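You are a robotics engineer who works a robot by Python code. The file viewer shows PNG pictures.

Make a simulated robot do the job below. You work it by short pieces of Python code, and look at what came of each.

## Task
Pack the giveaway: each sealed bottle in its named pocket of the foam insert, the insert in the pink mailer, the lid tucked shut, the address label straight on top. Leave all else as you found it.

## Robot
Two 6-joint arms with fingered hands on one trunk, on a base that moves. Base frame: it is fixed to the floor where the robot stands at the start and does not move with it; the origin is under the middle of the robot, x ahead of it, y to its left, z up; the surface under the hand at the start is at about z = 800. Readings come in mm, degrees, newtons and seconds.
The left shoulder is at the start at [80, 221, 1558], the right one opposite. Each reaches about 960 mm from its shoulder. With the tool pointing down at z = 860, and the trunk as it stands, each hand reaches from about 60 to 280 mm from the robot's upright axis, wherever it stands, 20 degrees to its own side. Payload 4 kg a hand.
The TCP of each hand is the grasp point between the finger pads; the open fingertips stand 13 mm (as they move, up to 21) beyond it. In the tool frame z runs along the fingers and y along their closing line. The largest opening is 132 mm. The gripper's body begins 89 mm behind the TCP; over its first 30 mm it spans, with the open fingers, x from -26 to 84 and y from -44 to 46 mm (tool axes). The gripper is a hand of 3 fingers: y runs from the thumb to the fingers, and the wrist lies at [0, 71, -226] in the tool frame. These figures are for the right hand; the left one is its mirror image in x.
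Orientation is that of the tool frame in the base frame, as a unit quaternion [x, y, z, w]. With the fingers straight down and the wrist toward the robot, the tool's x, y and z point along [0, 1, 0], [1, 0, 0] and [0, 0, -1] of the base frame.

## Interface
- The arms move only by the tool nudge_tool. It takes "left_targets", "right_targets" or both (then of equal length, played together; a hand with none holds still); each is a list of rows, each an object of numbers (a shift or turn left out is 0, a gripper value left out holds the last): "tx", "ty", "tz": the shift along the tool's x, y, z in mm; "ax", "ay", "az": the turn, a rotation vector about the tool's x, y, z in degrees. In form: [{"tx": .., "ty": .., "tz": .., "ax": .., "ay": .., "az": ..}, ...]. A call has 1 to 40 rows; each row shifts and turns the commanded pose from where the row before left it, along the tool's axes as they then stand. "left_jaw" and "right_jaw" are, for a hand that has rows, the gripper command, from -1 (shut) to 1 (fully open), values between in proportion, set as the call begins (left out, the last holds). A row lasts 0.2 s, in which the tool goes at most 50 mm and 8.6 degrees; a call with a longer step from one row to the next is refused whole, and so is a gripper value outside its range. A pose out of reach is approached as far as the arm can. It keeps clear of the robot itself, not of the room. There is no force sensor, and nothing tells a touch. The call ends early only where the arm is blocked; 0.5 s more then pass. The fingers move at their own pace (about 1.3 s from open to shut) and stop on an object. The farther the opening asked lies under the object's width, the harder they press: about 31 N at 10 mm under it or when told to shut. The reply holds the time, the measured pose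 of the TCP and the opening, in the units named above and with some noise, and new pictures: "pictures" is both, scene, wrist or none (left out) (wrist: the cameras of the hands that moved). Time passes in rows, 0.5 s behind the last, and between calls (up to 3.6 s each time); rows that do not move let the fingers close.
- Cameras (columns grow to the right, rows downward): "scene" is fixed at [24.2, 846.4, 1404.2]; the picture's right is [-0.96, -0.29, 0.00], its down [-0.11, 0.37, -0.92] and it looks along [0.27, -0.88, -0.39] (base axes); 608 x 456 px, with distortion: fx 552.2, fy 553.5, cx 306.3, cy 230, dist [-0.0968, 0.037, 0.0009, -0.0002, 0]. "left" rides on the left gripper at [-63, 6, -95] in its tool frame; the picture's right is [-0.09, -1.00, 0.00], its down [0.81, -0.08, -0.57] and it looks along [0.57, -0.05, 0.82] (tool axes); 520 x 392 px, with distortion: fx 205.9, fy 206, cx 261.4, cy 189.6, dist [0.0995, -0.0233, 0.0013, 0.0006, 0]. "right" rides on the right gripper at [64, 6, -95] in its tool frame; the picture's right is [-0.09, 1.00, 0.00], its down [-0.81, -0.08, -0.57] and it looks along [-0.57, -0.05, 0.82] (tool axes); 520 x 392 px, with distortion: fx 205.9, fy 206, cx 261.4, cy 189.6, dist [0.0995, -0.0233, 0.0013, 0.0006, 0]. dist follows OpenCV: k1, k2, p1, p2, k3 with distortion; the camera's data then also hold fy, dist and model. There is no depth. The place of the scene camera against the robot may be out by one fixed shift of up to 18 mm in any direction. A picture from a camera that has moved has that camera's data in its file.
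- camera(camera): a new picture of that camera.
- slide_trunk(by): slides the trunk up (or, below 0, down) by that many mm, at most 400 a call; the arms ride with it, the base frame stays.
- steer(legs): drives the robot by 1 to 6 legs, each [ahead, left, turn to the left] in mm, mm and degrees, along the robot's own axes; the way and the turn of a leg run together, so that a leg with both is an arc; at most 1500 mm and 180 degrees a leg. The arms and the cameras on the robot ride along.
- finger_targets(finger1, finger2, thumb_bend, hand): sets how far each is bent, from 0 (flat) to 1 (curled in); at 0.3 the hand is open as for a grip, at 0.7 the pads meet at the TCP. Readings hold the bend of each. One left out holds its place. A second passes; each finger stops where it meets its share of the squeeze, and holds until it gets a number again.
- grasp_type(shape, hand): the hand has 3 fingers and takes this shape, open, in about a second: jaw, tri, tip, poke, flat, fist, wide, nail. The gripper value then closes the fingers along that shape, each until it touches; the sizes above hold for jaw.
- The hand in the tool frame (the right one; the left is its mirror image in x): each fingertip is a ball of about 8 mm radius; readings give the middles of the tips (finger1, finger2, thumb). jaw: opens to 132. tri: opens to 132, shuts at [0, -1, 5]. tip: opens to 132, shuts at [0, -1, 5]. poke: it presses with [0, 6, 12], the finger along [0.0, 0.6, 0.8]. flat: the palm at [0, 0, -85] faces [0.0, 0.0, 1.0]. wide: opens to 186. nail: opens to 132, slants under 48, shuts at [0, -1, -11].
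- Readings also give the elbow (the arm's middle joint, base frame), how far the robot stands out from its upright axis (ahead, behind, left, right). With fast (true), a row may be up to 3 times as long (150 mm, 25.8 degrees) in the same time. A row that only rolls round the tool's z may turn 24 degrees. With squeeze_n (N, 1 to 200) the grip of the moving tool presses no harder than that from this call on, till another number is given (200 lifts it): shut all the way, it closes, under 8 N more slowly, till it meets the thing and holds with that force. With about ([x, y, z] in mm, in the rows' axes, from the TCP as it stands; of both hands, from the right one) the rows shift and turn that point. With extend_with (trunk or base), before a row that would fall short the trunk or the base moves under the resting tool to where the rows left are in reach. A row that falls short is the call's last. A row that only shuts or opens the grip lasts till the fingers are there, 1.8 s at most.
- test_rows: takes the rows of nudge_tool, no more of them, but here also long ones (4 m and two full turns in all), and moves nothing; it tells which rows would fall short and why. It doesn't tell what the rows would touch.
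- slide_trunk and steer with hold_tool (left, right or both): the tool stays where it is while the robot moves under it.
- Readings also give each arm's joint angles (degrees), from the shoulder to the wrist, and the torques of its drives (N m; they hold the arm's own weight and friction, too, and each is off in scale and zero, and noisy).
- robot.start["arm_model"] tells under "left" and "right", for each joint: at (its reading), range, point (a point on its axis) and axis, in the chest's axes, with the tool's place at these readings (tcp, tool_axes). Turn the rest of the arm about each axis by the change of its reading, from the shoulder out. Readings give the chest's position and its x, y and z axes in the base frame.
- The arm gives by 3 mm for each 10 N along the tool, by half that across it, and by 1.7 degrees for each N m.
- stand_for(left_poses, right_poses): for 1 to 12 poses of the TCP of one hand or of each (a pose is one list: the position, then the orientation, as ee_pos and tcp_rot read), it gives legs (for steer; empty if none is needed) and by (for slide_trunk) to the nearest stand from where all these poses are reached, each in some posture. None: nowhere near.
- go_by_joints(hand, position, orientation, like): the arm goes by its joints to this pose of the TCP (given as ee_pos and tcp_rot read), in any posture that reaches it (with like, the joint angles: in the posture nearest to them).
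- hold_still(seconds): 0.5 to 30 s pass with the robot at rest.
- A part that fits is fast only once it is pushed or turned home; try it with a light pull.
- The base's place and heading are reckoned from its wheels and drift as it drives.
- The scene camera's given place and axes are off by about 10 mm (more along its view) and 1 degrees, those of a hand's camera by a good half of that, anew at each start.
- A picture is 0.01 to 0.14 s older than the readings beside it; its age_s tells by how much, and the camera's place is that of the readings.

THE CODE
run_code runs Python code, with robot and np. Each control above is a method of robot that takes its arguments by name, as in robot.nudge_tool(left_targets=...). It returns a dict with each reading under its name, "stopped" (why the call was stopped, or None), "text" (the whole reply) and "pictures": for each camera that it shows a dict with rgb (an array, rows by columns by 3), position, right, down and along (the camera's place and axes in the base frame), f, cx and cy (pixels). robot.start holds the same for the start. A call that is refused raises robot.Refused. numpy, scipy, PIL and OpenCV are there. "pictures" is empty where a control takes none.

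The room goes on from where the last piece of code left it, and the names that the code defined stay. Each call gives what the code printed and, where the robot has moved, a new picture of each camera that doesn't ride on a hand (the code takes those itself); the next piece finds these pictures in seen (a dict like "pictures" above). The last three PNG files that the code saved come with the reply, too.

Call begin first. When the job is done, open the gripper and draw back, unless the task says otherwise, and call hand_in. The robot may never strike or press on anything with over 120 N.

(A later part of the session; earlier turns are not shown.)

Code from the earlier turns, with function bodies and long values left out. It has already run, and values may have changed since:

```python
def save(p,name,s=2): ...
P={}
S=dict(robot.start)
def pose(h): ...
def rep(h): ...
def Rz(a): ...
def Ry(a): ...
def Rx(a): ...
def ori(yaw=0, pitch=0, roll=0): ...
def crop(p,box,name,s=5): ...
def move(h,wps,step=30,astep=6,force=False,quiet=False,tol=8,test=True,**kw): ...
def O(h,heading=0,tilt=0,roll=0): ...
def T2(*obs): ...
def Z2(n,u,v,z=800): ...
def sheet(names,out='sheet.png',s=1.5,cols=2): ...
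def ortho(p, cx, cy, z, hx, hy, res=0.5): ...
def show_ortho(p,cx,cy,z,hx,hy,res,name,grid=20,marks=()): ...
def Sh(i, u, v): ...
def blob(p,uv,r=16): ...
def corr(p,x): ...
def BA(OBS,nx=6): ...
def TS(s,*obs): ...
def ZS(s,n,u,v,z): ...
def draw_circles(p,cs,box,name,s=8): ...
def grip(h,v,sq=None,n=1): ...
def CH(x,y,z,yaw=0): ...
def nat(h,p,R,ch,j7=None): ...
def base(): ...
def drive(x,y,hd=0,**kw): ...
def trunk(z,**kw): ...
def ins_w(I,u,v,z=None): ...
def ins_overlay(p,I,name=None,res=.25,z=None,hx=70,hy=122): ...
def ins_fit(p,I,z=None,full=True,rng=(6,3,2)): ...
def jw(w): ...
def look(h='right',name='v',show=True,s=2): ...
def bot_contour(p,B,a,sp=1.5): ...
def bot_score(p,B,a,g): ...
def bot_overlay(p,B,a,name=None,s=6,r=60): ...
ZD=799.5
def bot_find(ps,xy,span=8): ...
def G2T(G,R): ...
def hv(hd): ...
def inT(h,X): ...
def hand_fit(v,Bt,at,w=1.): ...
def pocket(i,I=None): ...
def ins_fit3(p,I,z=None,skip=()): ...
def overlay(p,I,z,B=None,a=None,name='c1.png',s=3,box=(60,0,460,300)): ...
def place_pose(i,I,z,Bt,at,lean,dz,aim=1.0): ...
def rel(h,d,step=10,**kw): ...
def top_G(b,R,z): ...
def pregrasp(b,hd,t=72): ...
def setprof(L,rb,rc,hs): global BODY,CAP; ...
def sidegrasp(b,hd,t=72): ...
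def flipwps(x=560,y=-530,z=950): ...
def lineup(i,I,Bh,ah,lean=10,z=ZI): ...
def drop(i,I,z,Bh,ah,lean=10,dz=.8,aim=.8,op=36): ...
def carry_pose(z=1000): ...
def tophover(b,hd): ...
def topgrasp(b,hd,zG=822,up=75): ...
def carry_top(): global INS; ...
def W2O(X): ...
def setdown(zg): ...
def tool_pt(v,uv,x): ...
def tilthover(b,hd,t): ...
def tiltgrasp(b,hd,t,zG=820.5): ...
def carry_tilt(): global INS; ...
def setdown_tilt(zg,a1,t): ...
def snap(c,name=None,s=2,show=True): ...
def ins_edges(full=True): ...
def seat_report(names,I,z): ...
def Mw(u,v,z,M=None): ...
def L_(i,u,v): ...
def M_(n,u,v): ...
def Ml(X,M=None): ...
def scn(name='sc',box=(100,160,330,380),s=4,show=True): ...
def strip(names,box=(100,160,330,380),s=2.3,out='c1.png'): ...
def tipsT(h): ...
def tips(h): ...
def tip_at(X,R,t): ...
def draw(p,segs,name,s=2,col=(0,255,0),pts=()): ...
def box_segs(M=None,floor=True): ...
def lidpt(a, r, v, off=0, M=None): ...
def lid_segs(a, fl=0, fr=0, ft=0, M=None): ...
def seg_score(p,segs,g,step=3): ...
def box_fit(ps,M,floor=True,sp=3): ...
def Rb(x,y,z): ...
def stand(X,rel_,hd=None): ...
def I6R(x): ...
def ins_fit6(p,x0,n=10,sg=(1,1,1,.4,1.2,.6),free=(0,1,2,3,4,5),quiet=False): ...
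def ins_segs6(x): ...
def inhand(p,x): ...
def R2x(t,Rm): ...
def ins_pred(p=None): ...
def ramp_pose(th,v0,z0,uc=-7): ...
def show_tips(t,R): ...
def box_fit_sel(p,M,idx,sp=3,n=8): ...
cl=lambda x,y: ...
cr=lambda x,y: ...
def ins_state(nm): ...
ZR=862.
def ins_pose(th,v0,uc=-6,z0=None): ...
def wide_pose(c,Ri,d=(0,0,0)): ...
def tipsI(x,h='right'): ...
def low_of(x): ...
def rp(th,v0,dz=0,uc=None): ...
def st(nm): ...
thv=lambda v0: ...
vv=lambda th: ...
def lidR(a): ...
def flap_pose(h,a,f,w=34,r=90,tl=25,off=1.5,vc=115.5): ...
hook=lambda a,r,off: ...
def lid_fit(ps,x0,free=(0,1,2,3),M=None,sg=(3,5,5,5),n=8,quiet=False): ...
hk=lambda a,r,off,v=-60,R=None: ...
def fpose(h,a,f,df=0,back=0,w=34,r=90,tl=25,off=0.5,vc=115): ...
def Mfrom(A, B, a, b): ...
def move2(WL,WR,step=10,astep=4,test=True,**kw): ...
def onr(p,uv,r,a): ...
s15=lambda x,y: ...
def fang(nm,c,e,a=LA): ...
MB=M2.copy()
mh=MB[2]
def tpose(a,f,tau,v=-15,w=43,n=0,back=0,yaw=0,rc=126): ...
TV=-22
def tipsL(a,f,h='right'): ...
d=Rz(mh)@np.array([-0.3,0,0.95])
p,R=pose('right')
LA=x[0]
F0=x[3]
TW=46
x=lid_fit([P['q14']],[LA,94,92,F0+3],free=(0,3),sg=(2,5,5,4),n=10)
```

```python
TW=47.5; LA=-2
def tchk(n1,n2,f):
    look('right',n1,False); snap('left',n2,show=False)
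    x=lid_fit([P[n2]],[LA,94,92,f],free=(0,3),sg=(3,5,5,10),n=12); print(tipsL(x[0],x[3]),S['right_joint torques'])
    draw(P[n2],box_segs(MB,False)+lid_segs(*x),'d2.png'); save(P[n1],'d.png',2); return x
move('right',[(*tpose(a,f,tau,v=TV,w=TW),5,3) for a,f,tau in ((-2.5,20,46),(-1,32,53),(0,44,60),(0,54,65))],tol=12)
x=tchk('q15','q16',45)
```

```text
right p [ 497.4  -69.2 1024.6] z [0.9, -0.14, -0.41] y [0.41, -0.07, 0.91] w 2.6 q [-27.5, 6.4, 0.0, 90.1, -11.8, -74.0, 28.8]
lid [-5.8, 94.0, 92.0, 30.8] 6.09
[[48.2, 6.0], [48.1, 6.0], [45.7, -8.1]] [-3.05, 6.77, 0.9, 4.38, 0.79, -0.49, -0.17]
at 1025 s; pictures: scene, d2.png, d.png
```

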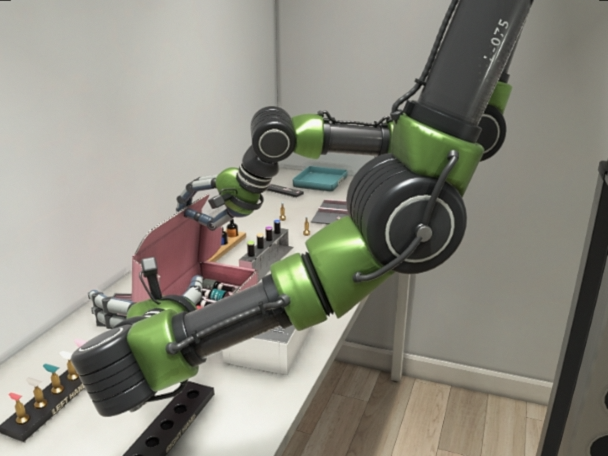

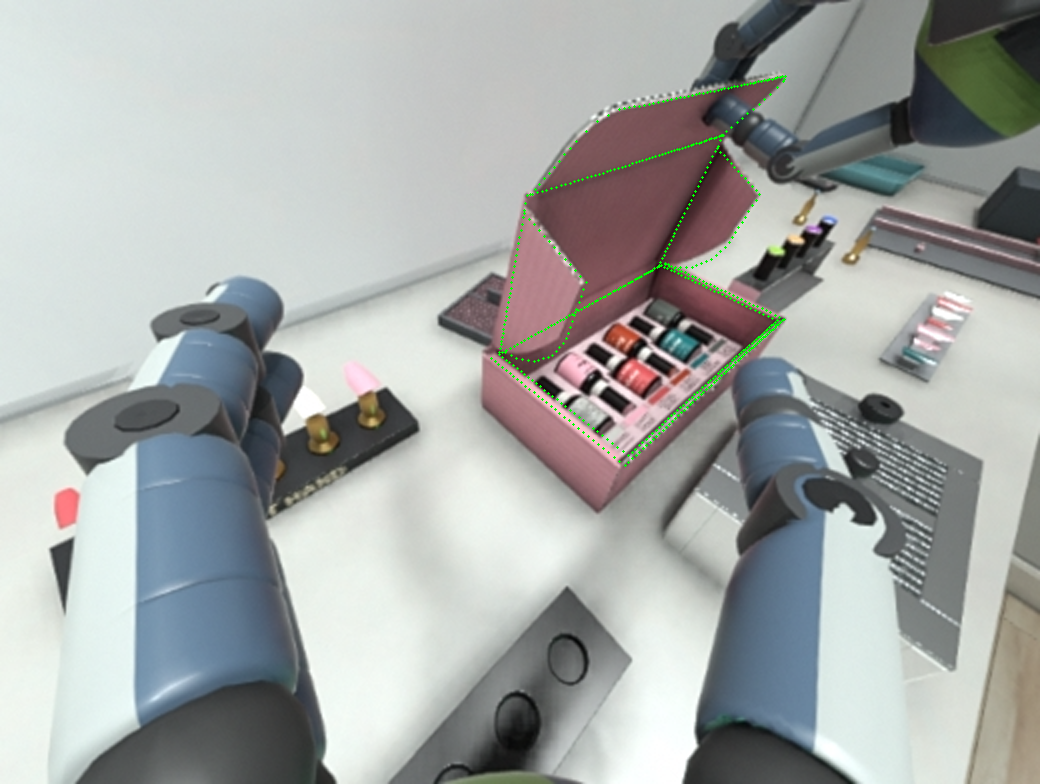

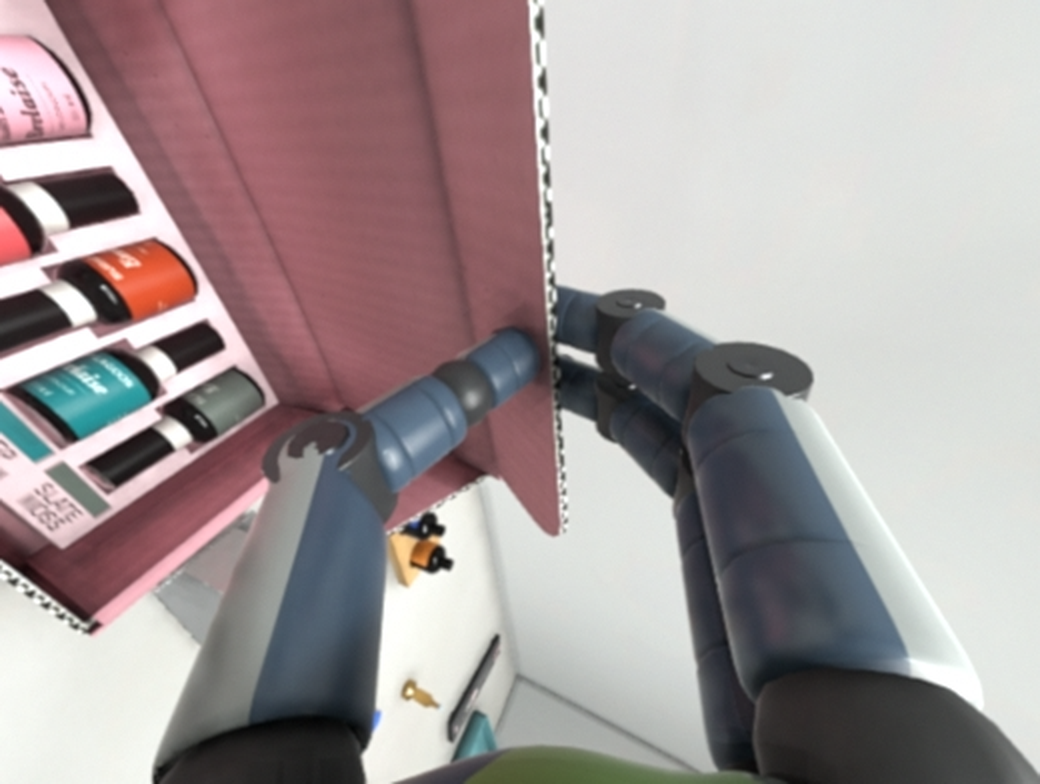

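```python
TW=47; LA=-3
move('right',[(*tpose(a,f,tau,v=TV,w=TW),4,3) for a,f,tau in ((-4,42,68),(-3,54,73),(-2,66,78),(-2,78,84))],tol=14)
x=tchk('q17','q18',72)
```

```text
right p [491.4 -69.3 996.9] z [0.98, -0.15, -0.1] y [0.1, -0.02, 0.99] w 3.2 q [-31.0, 1.3, 0.0, 80.5, -29.9, -46.0, 45.1]
lid [-0.4, 94.0, 92.0, 77.8] 6.06
[[49.9, 4.5], [48.9, 3.9], [50.0, -8.1]] [-2.39, 6.11, 1.13, 4.92, 0.74, -0.16, -0.18]
at 1028 s; pictures: scene, d2.png, d.png
```

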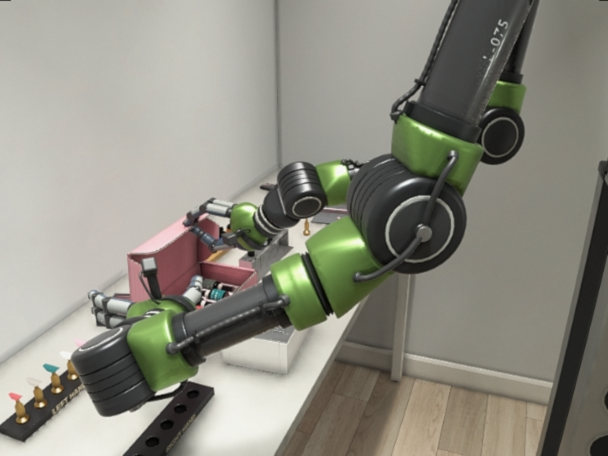

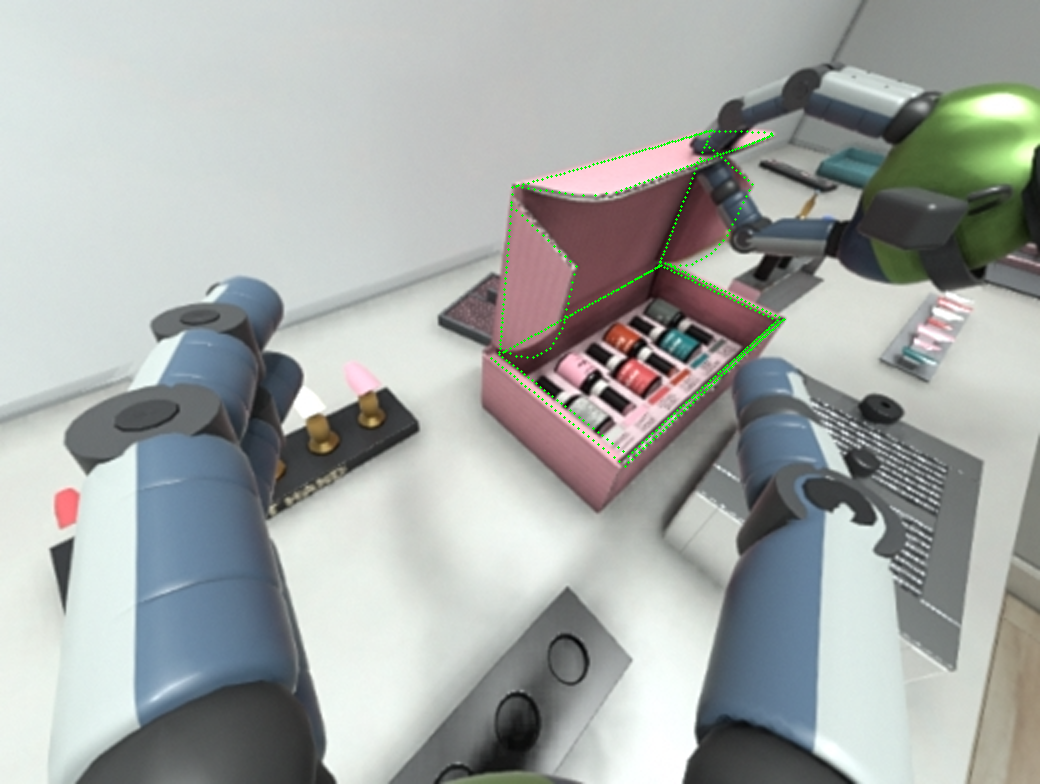

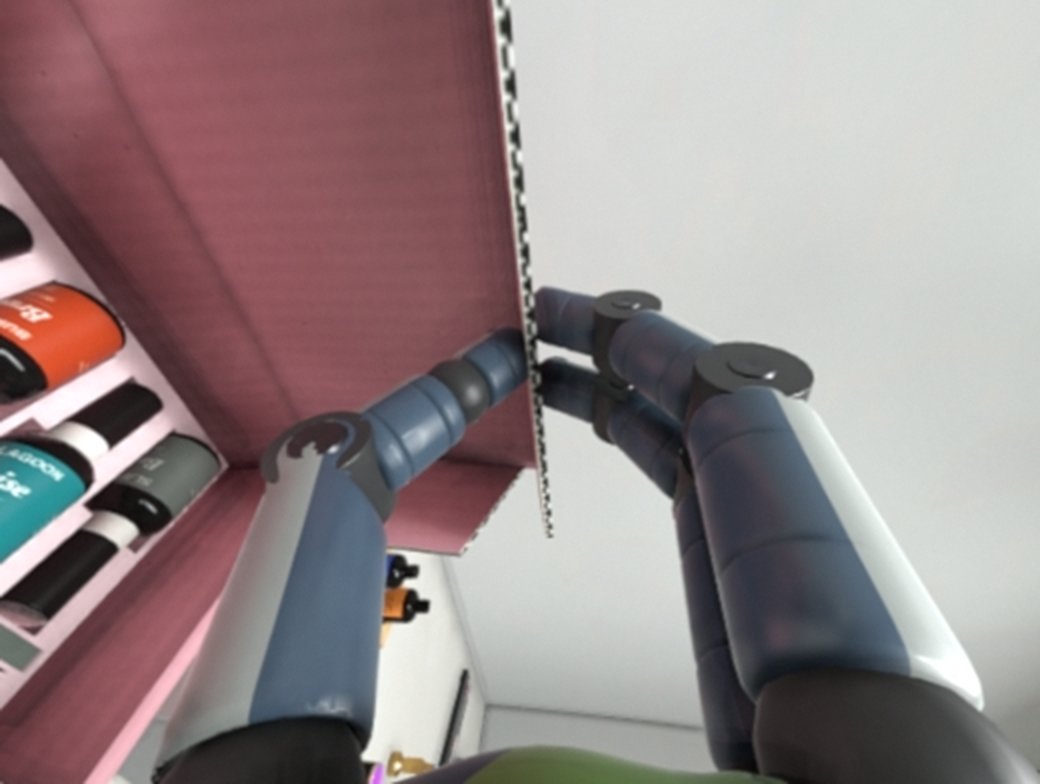

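```python
TW=48.5; LA=0
move('right',[(*tpose(a,f,tau,v=TV,w=TW),4,3) for a,f,tau in ((0,90,89),(0,102,94),(0,114,98))],tol=14)
x=tchk('q19','q20',114); scn('sc',(100,170,330,380),4)
```

```text
right p [493.8 -68.3 969.8] z [0.98, -0.15, 0.14] y [-0.14, 0.02, 0.99] w 2.5 q [-32.0, 5.2, 0.0, 60.8, -67.5, -29.1, 83.0]
lid [-0.6, 94.0, 92.0, 112.2] 6.31
[[45.3, 4.6], [45.6, 6.0], [48.9, -9.8]] [-1.01, 6.79, 1.76, 4.12, 1.08, -0.44, 0.23]
at 1031 s; pictures: scene, d2.png, d.png, sc.png
```

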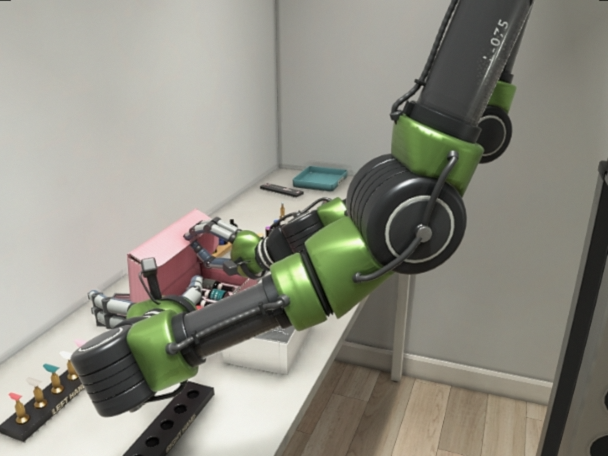

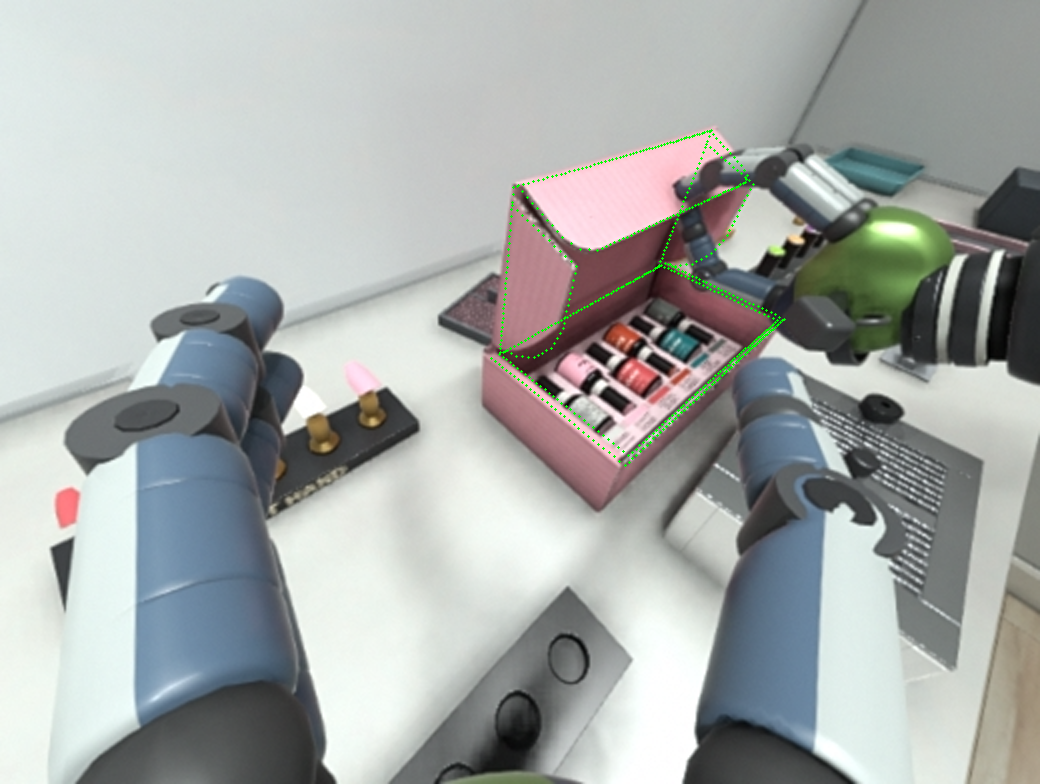

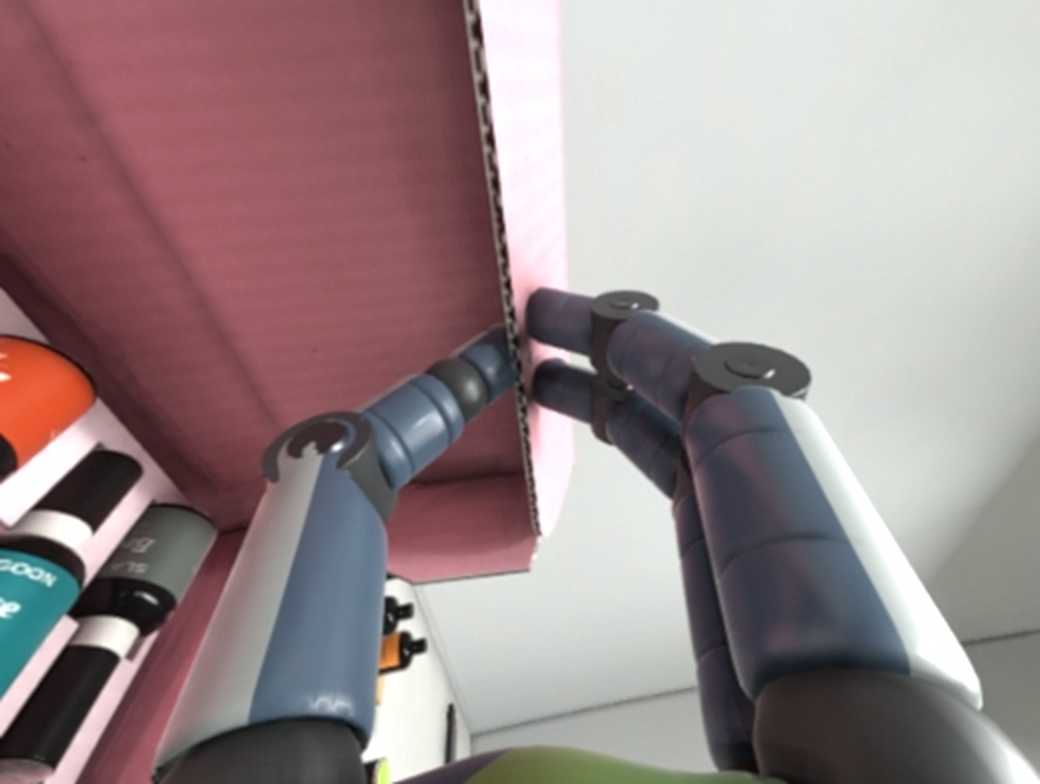

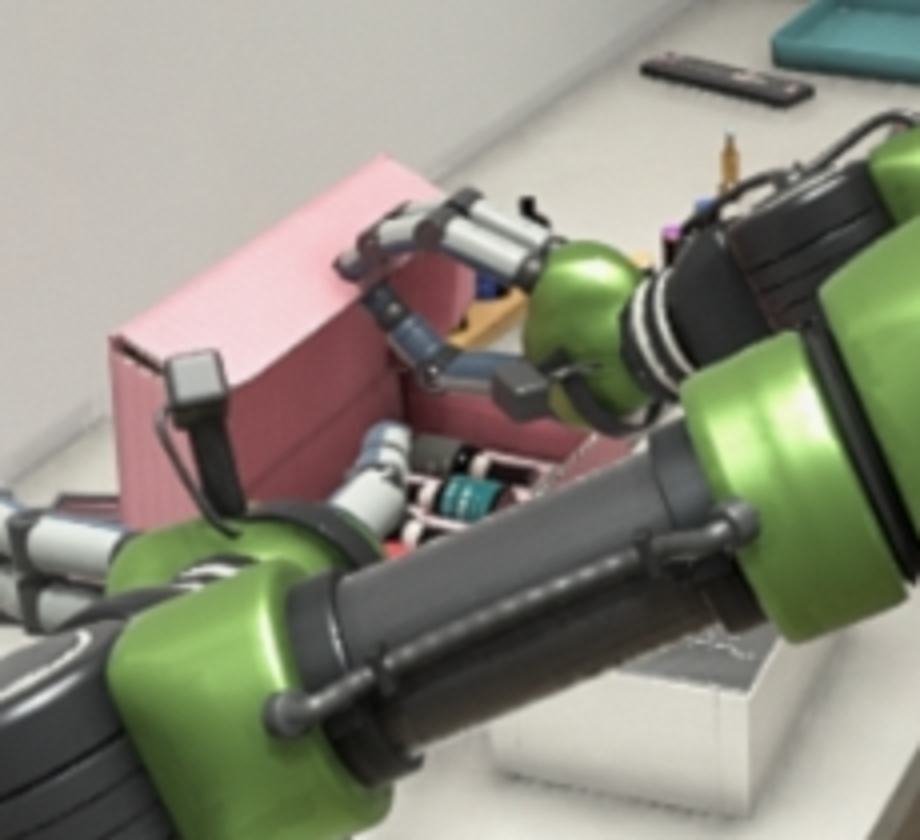

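```python
TW=47.5
move('right',[(*tpose(a,f,tau,v=TV,w=TW),3,2) for a,f,tau in ((0,119,100),(0.5,126,102))],tol=14)
x=tchk('q21','q22',124); crop(P['q22'],(230,55,390,200),'c1.png',6)
```

```text
right p [500.6 -70.  962.8] z [0.96, -0.15, 0.22] y [-0.21, 0.04, 0.98] w 2.6 q [-31.7, 9.0, 0.0, 51.0, -87.3, -28.2, 102.8]
lid [0.6, 94.0, 92.0, 119.8] 5.54
[[45.0, 2.8], [45.2, 4.3], [49.0, -11.5]] [-0.56, 4.39, 0.82, 1.01, 1.83, 0.0, 0.09]
at 1033 s; pictures: scene, d2.png, d.png, c1.png
```

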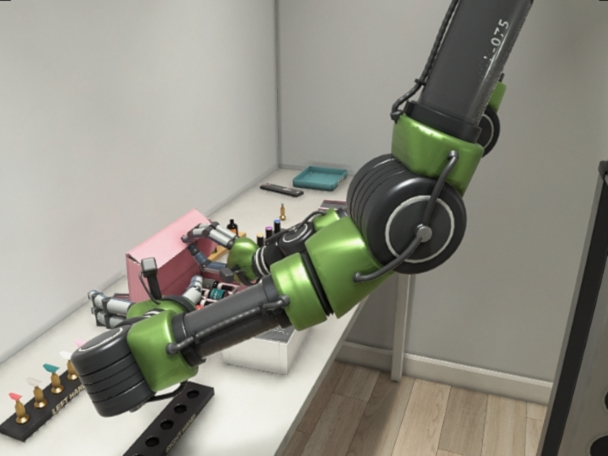

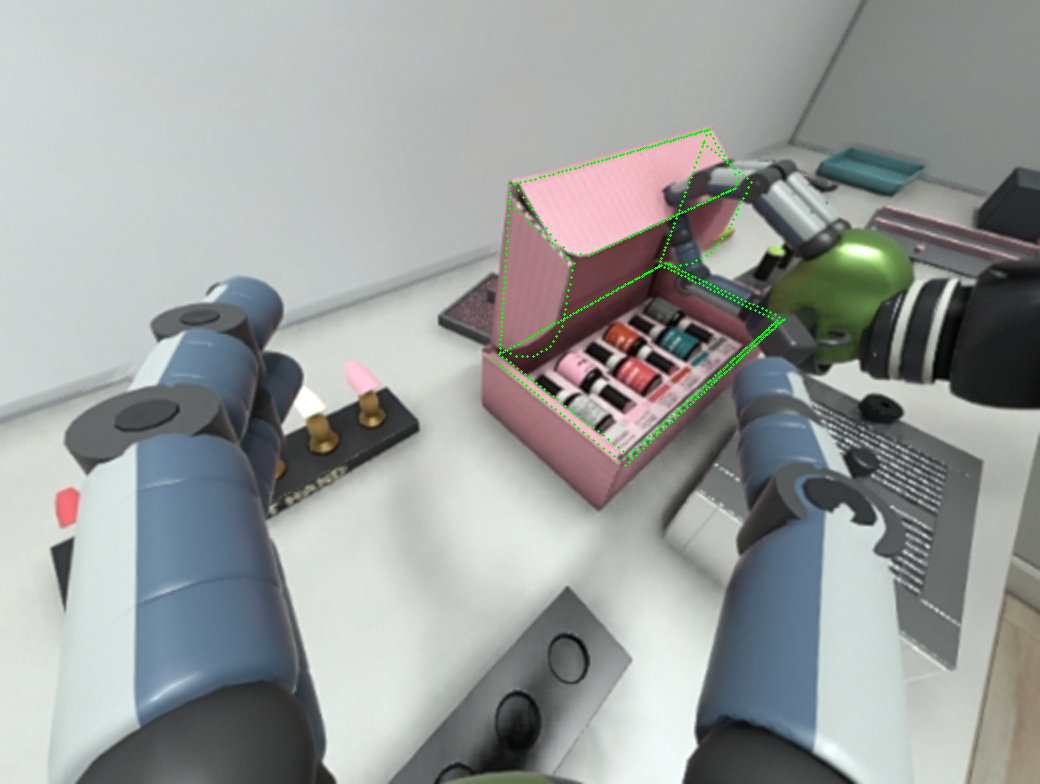

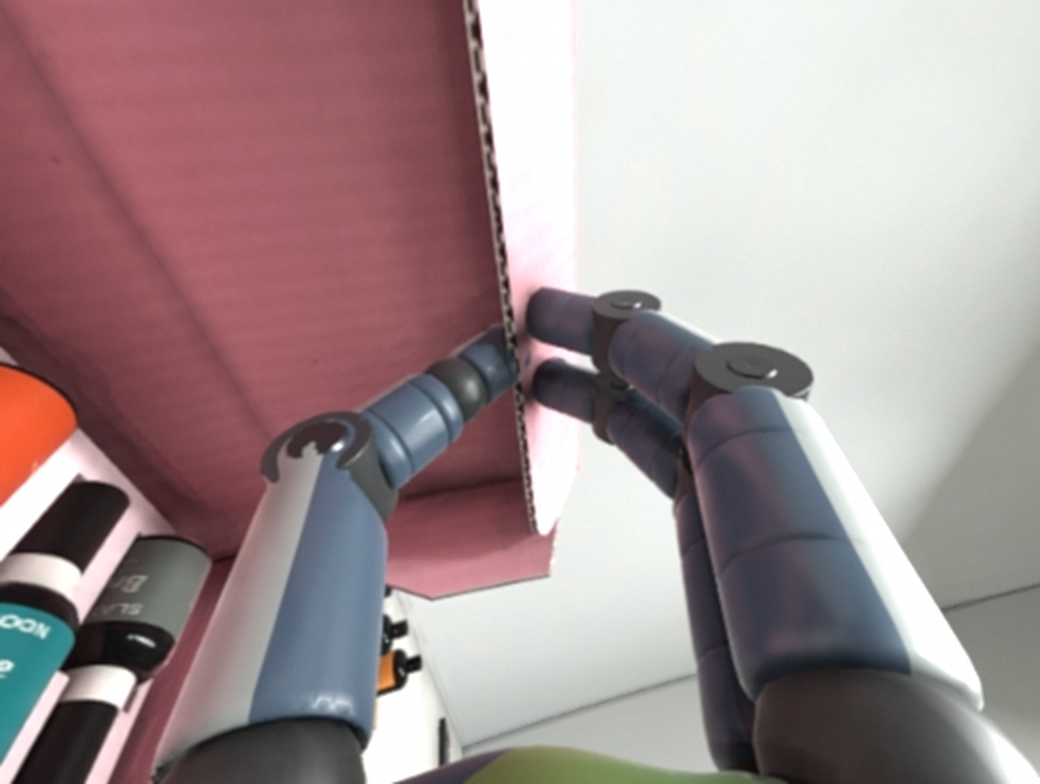

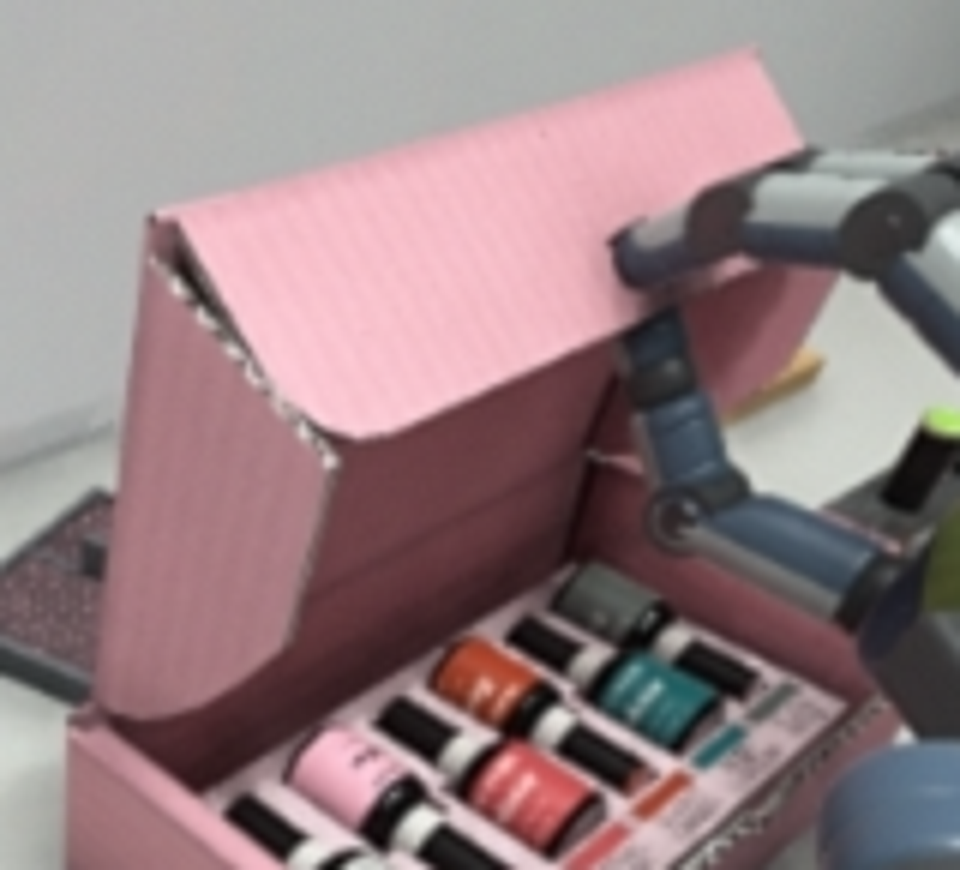

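```python
move('right',[(*tpose(a,f,tau,v=TV,w=TW),4,3) for a,f,tau in ((0,108,97),(-1,96,92),(-2,84,88))],tol=20)
x=tchk('q23','q24',92)
print(grip('right',-1,sq=3,n=2),grip('right',jw(40),n=3))
x=tchk('q25','q26',86)
```

```text
right p [486.5 -74.3 986.2] z [0.99, -0.16, -0.05] y [0.05, -0.01, 1.0] w 2.7 q [-31.1, 0.8, 0.0, 77.3, -35.6, -41.4, 50.8]
lid [-1.4, 94.0, 92.0, 89.1] 6.12
[[47.6, 4.0], [48.2, 5.3], [49.9, -9.1]] [-2.07, 8.73, 1.64, 7.61, 0.18, 0.35, -0.21]
2.3 40.7
lid [-0.6, 94.0, 92.0, 87.4] 6.14
[[47.9, 23.1], [47.7, 22.6], [48.7, -34.3]] [-2.29, 9.51, 1.56, 8.46, -0.08, 0.56, -0.16]
at 1040 s; pictures: scene, d2.png, d.png
```

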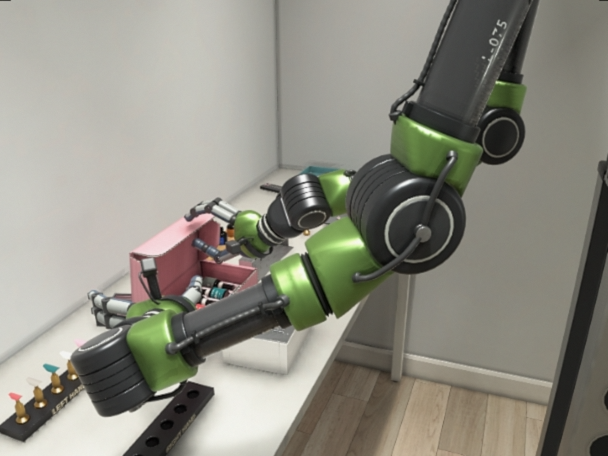

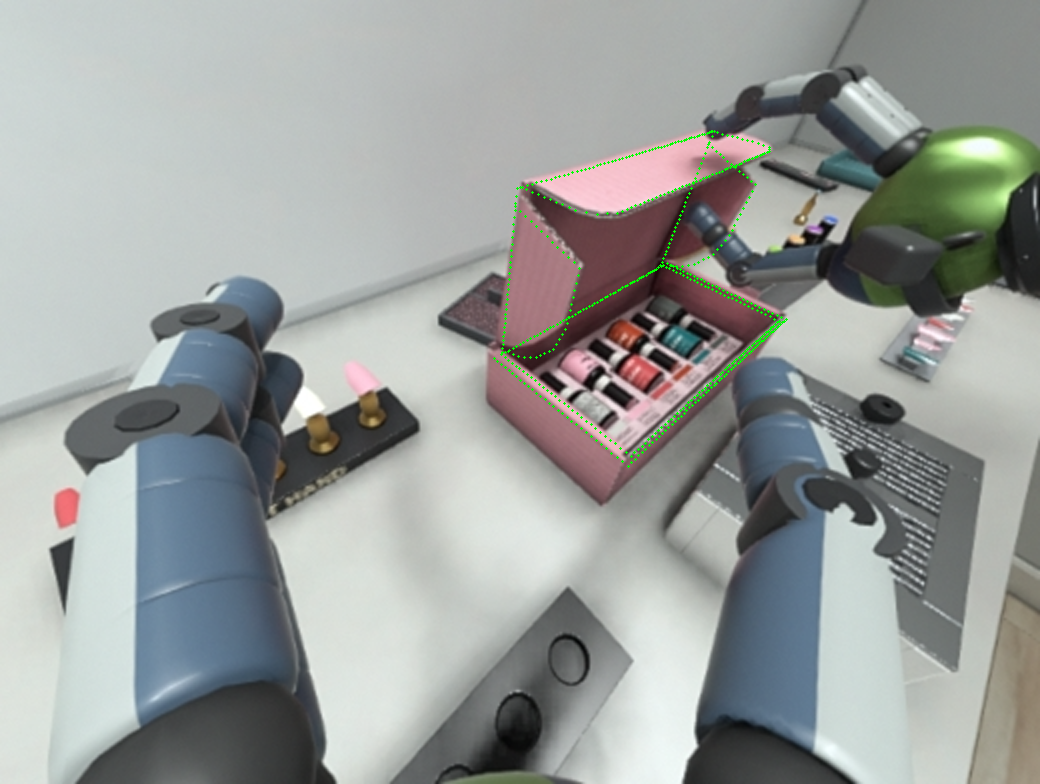

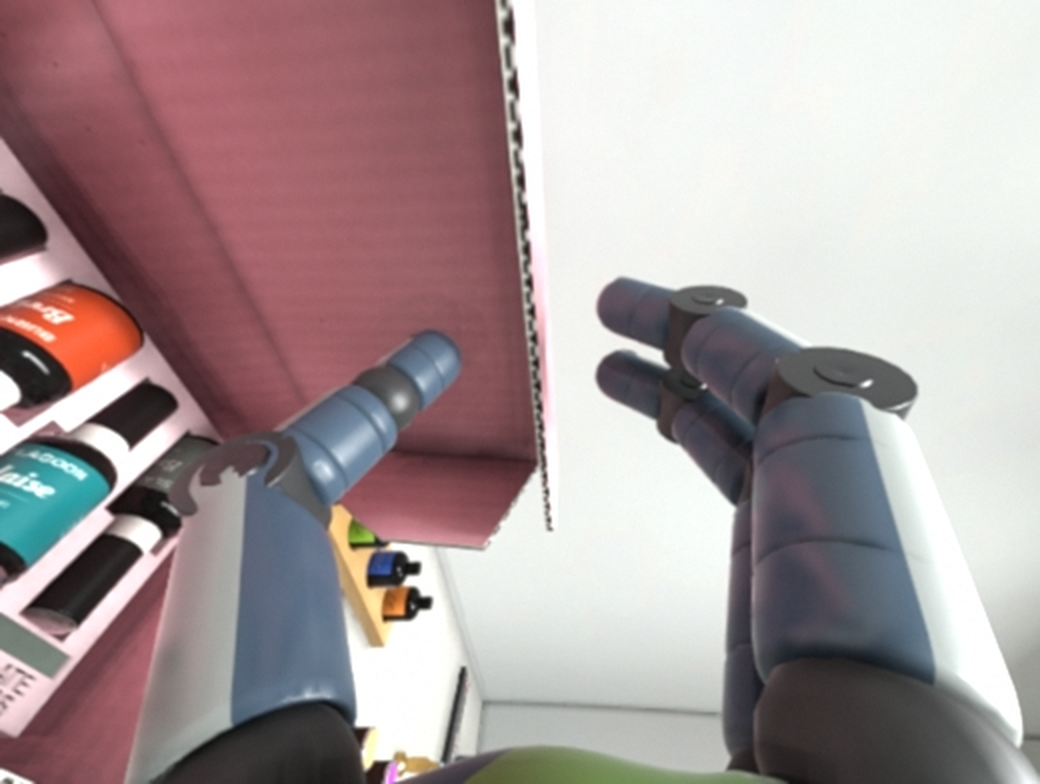

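```python
p,R=pose('right')
Rv=lambda tau: Rz(mh)@Ry(-tau)@O('right',90,0)
move('right',[(p+Rz(mh)@np.array([-35,0,5]),R,10),(Mw(-45,-10,1030),Rv(62),15)],right_jaw=jw(76))
look('right','q27',False); snap('left','q28',show=False)
A=ZS(2,'q26',622,461,ZR); B=ZS(2,'q26',787,319,ZR); A0=ZS(2,'q1',620,466,ZR); B0=ZS(2,'q1',787,321,ZR)
print(Ml(A)-Ml(A0),Ml(B)-Ml(B0))
print(Ml(ZS(2,'q26',605,505,ZD))-Ml(ZS(2,'q1',600,513,ZD)),Ml(ZS(2,'q26',488,400,ZD))-Ml(ZS(2,'q1',485,405,ZD)))
M2=np.r_[Mw(1.5,-5,0)[:2],mh]
draw(P['q27'],box_segs(M2,False)+lid_segs(-1,94,92,87,M=M2),'d.png'); draw(P['q28'],box_segs(M2,False)+lid_segs(-1,94,92,87,M=M2),'d2.png')
```

```text
right p [ 437.6  -50.4 1032.3] z [0.87, -0.14, -0.47] y [0.47, -0.08, 0.88] w 75.8 q [-32.7, -0.2, 0.0, 100.8, -11.4, -81.9, 32.6]
[ 1.3 -4.5  0. ] [ 0.8 -4.1  0. ]
[ 1.2 -8.1  0. ] [ 3.1 -6.3  0. ]
at 1043 s; pictures: scene, d.png, d2.png
```

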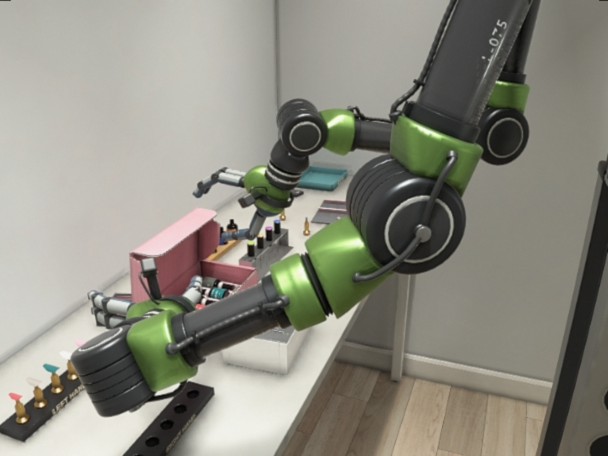

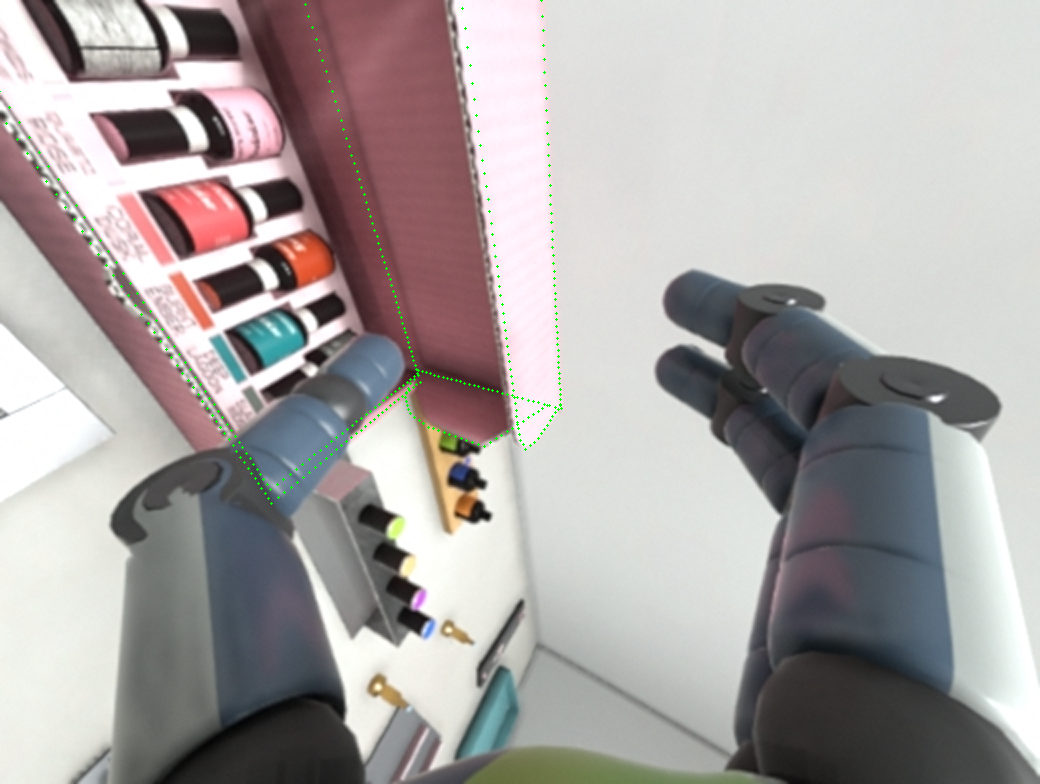

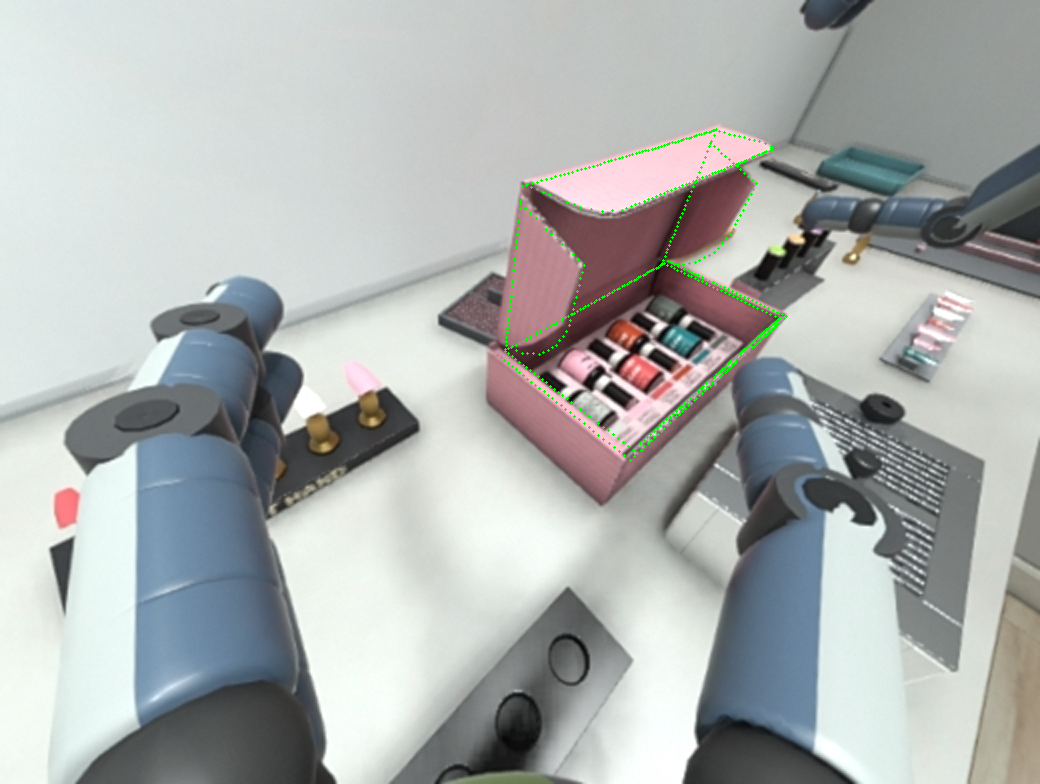

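```python
MB=M2.copy()
def FMT(): T=tipsT('right'); return (T[0]+T[1])/2
fm=FMT(); print(fm)
fp=lambda X,tau:(np.array(X)-Rv(tau)@fm,Rv(tau))
wp=[(*fp(Mw(52,0,1055),38),15,5),(*fp(Mw(68,0,1018),30),12,5),(*fp(Mw(80,0,998),28),10),(*fp(Mw(80,0,964),28),10)]
wp+=[(*fp(lidpt(a,102,0,10),28),7) for a in (-2,-10,-18,-26,-35)]
move('right',wp)
def cchk(n1,n2,a,f,free=(0,3)):
    look('right',n1,False); snap('left',n2,show=False)
    x=lid_fit([P[n2]],[a,94,92,f],free=free,sg=(3,3,3,4),n=10); print([Ml(t).round(1).tolist() for t in tips('right')],S['right_joint torques'])
    draw(P[n2],box_segs(MB,False)+lid_segs(*x),'d2.png'); save(P[n1],'d.png',2); return x
x=cchk('c0','c1',-34,87)
```

```text
[ 0.2 46.1  5.1]
right p [454.2 -46.5 936.4] z [0.47, -0.08, -0.88] y [0.87, -0.14, 0.47] w 76.6 q [-24.9, 19.6, 0.0, 70.0, 4.9, -100.2, 25.6]
lid [-32.4, 94.0, 92.0, 71.5] 5.29
[[12.9, 14.0, 952.2], [12.1, -10.1, 952.1], [-69.5, 1.6, 908.6]] [-2.94, 11.81, 2.1, 7.19, 0.6, -0.65, -0.07]
at 1050 s; pictures: scene, d2.png, d.png
```

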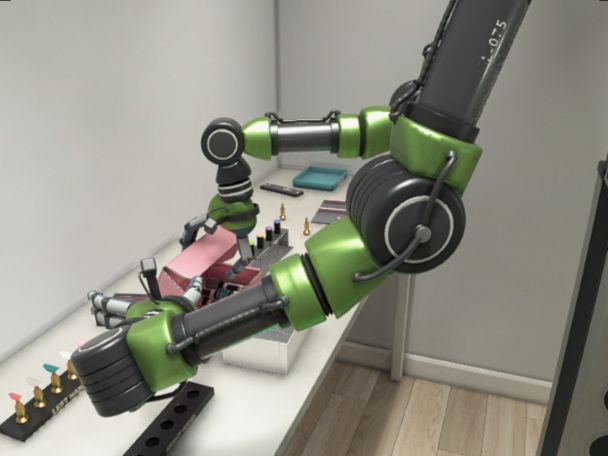

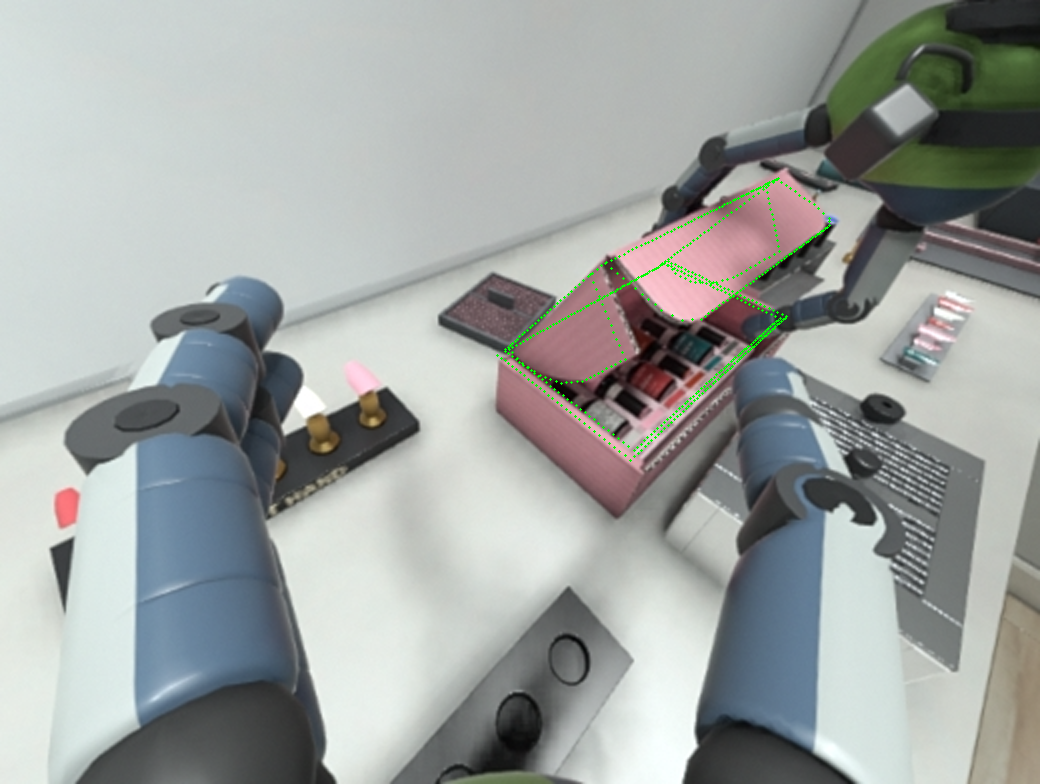

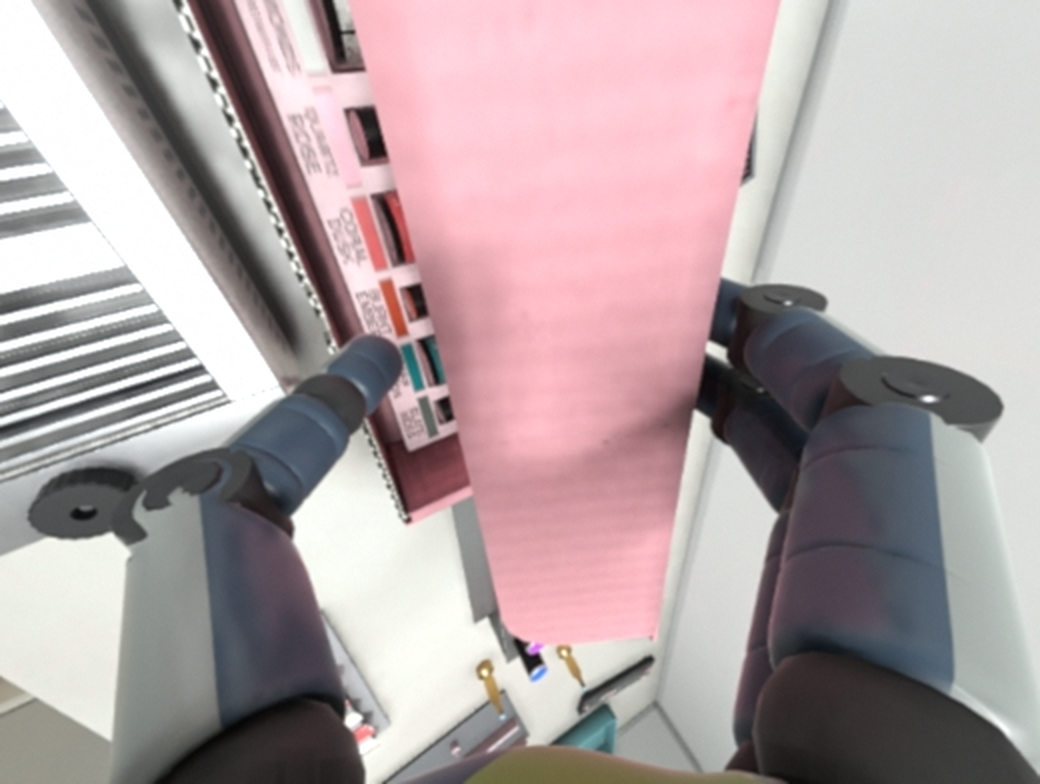

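```python
dA=Ml(ZS(2,'c1',618,517,ZD))-Ml(ZS(2,'q28',605,505,ZD)); dB=Ml(ZS(2,'c1',497,408,ZD))-Ml(ZS(2,'q28',488,400,ZD)); print(dA,dB)
for uv in ((187,20),(330,350),(406,521)): print('front rim',Ml(ZS(2,'c0',*uv,ZR)))
for uv in ((0,95),(150,250),(272,385)): print('dc top',Ml(ZS(2,'c0',*uv,866)))
for uv in ((120,40),(297,355)): print('dc bot',Ml(ZS(2,'c0',*uv,ZD)))
print(Ml(ZS(2,'c1',668,535,ZD)),Ml(ZS(2,'c1',700,492,866)))
crop(P['c1'],(235,110,415,270),'c1.png',6)
```

```text
[-11.9   0.4   0. ] [-12.1   0.2   0. ]
front rim [-79.   80.2 862. ]
front rim [-79.8 -13.5 862. ]
front rim [ -77.1 -121.7  862. ]
dc top [-119.6   67.9  866. ]
dc top [-111.2   32.3  866. ]
dc top [-101.7  -18.6  866. ]
dc bot [-102.3   82.   799.5]
dc bot [-97.5 -40.9 799.5]
[-106.8  108.9  799.5] [-107.   115.7  866. ]
at 1050 s; pictures: c1.png
```

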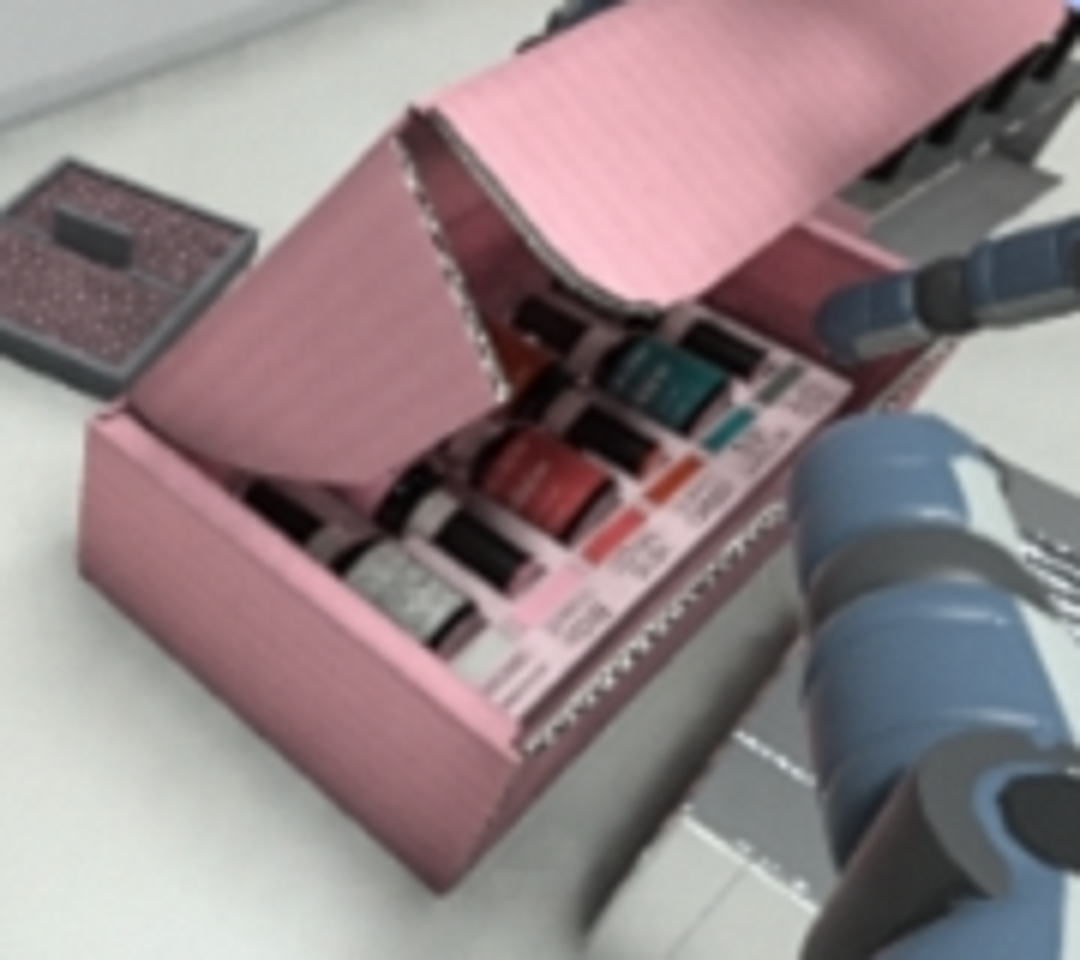

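```python
MB=np.r_[Mw(-12,0.3,0)[:2],mh]
x=lid_fit([P['c1']],[-26,94,92,86],free=(0,3)); fmw=(tips('right')[0]+tips('right')[1])/2
q=lidR(x[0]).T@(fmw-lidpt(x[0],0,0)); print(q)
wp=[(*fp(lidpt(a,r,0,9),28),6) for a,r in ((-20,99),(-13,100),(-10,108),(-10,122),(-18,120),(-26,116),(-34,112),(-42,108))]
move('right',wp)
x=cchk('c2','c3',-41,86)
print(Ml(ZS(2,'c3',618,517,ZD)))
```

```text
lid [-26.8, 94.0, 92.0, 84.8] 6.17
[ 5.9  1.6 98.1]
right p [426.3 -43.9 932.3] z [0.47, -0.08, -0.88] y [0.87, -0.14, 0.47] w 76.5 q [-26.1, 15.3, 0.0, 75.3, 5.1, -101.1, 26.8]
lid [-41.3, 94.0, 92.0, 85.6] 5.86
[[-1.0, 10.0, 947.5], [-1.4, -14.3, 949.1], [-83.8, -2.2, 904.9]] [-1.93, 10.4, 1.76, 6.54, 0.6, -0.44, -0.16]
[-63.4 125.2 799.5]
at 1055 s; pictures: scene, d2.png, d.png
```

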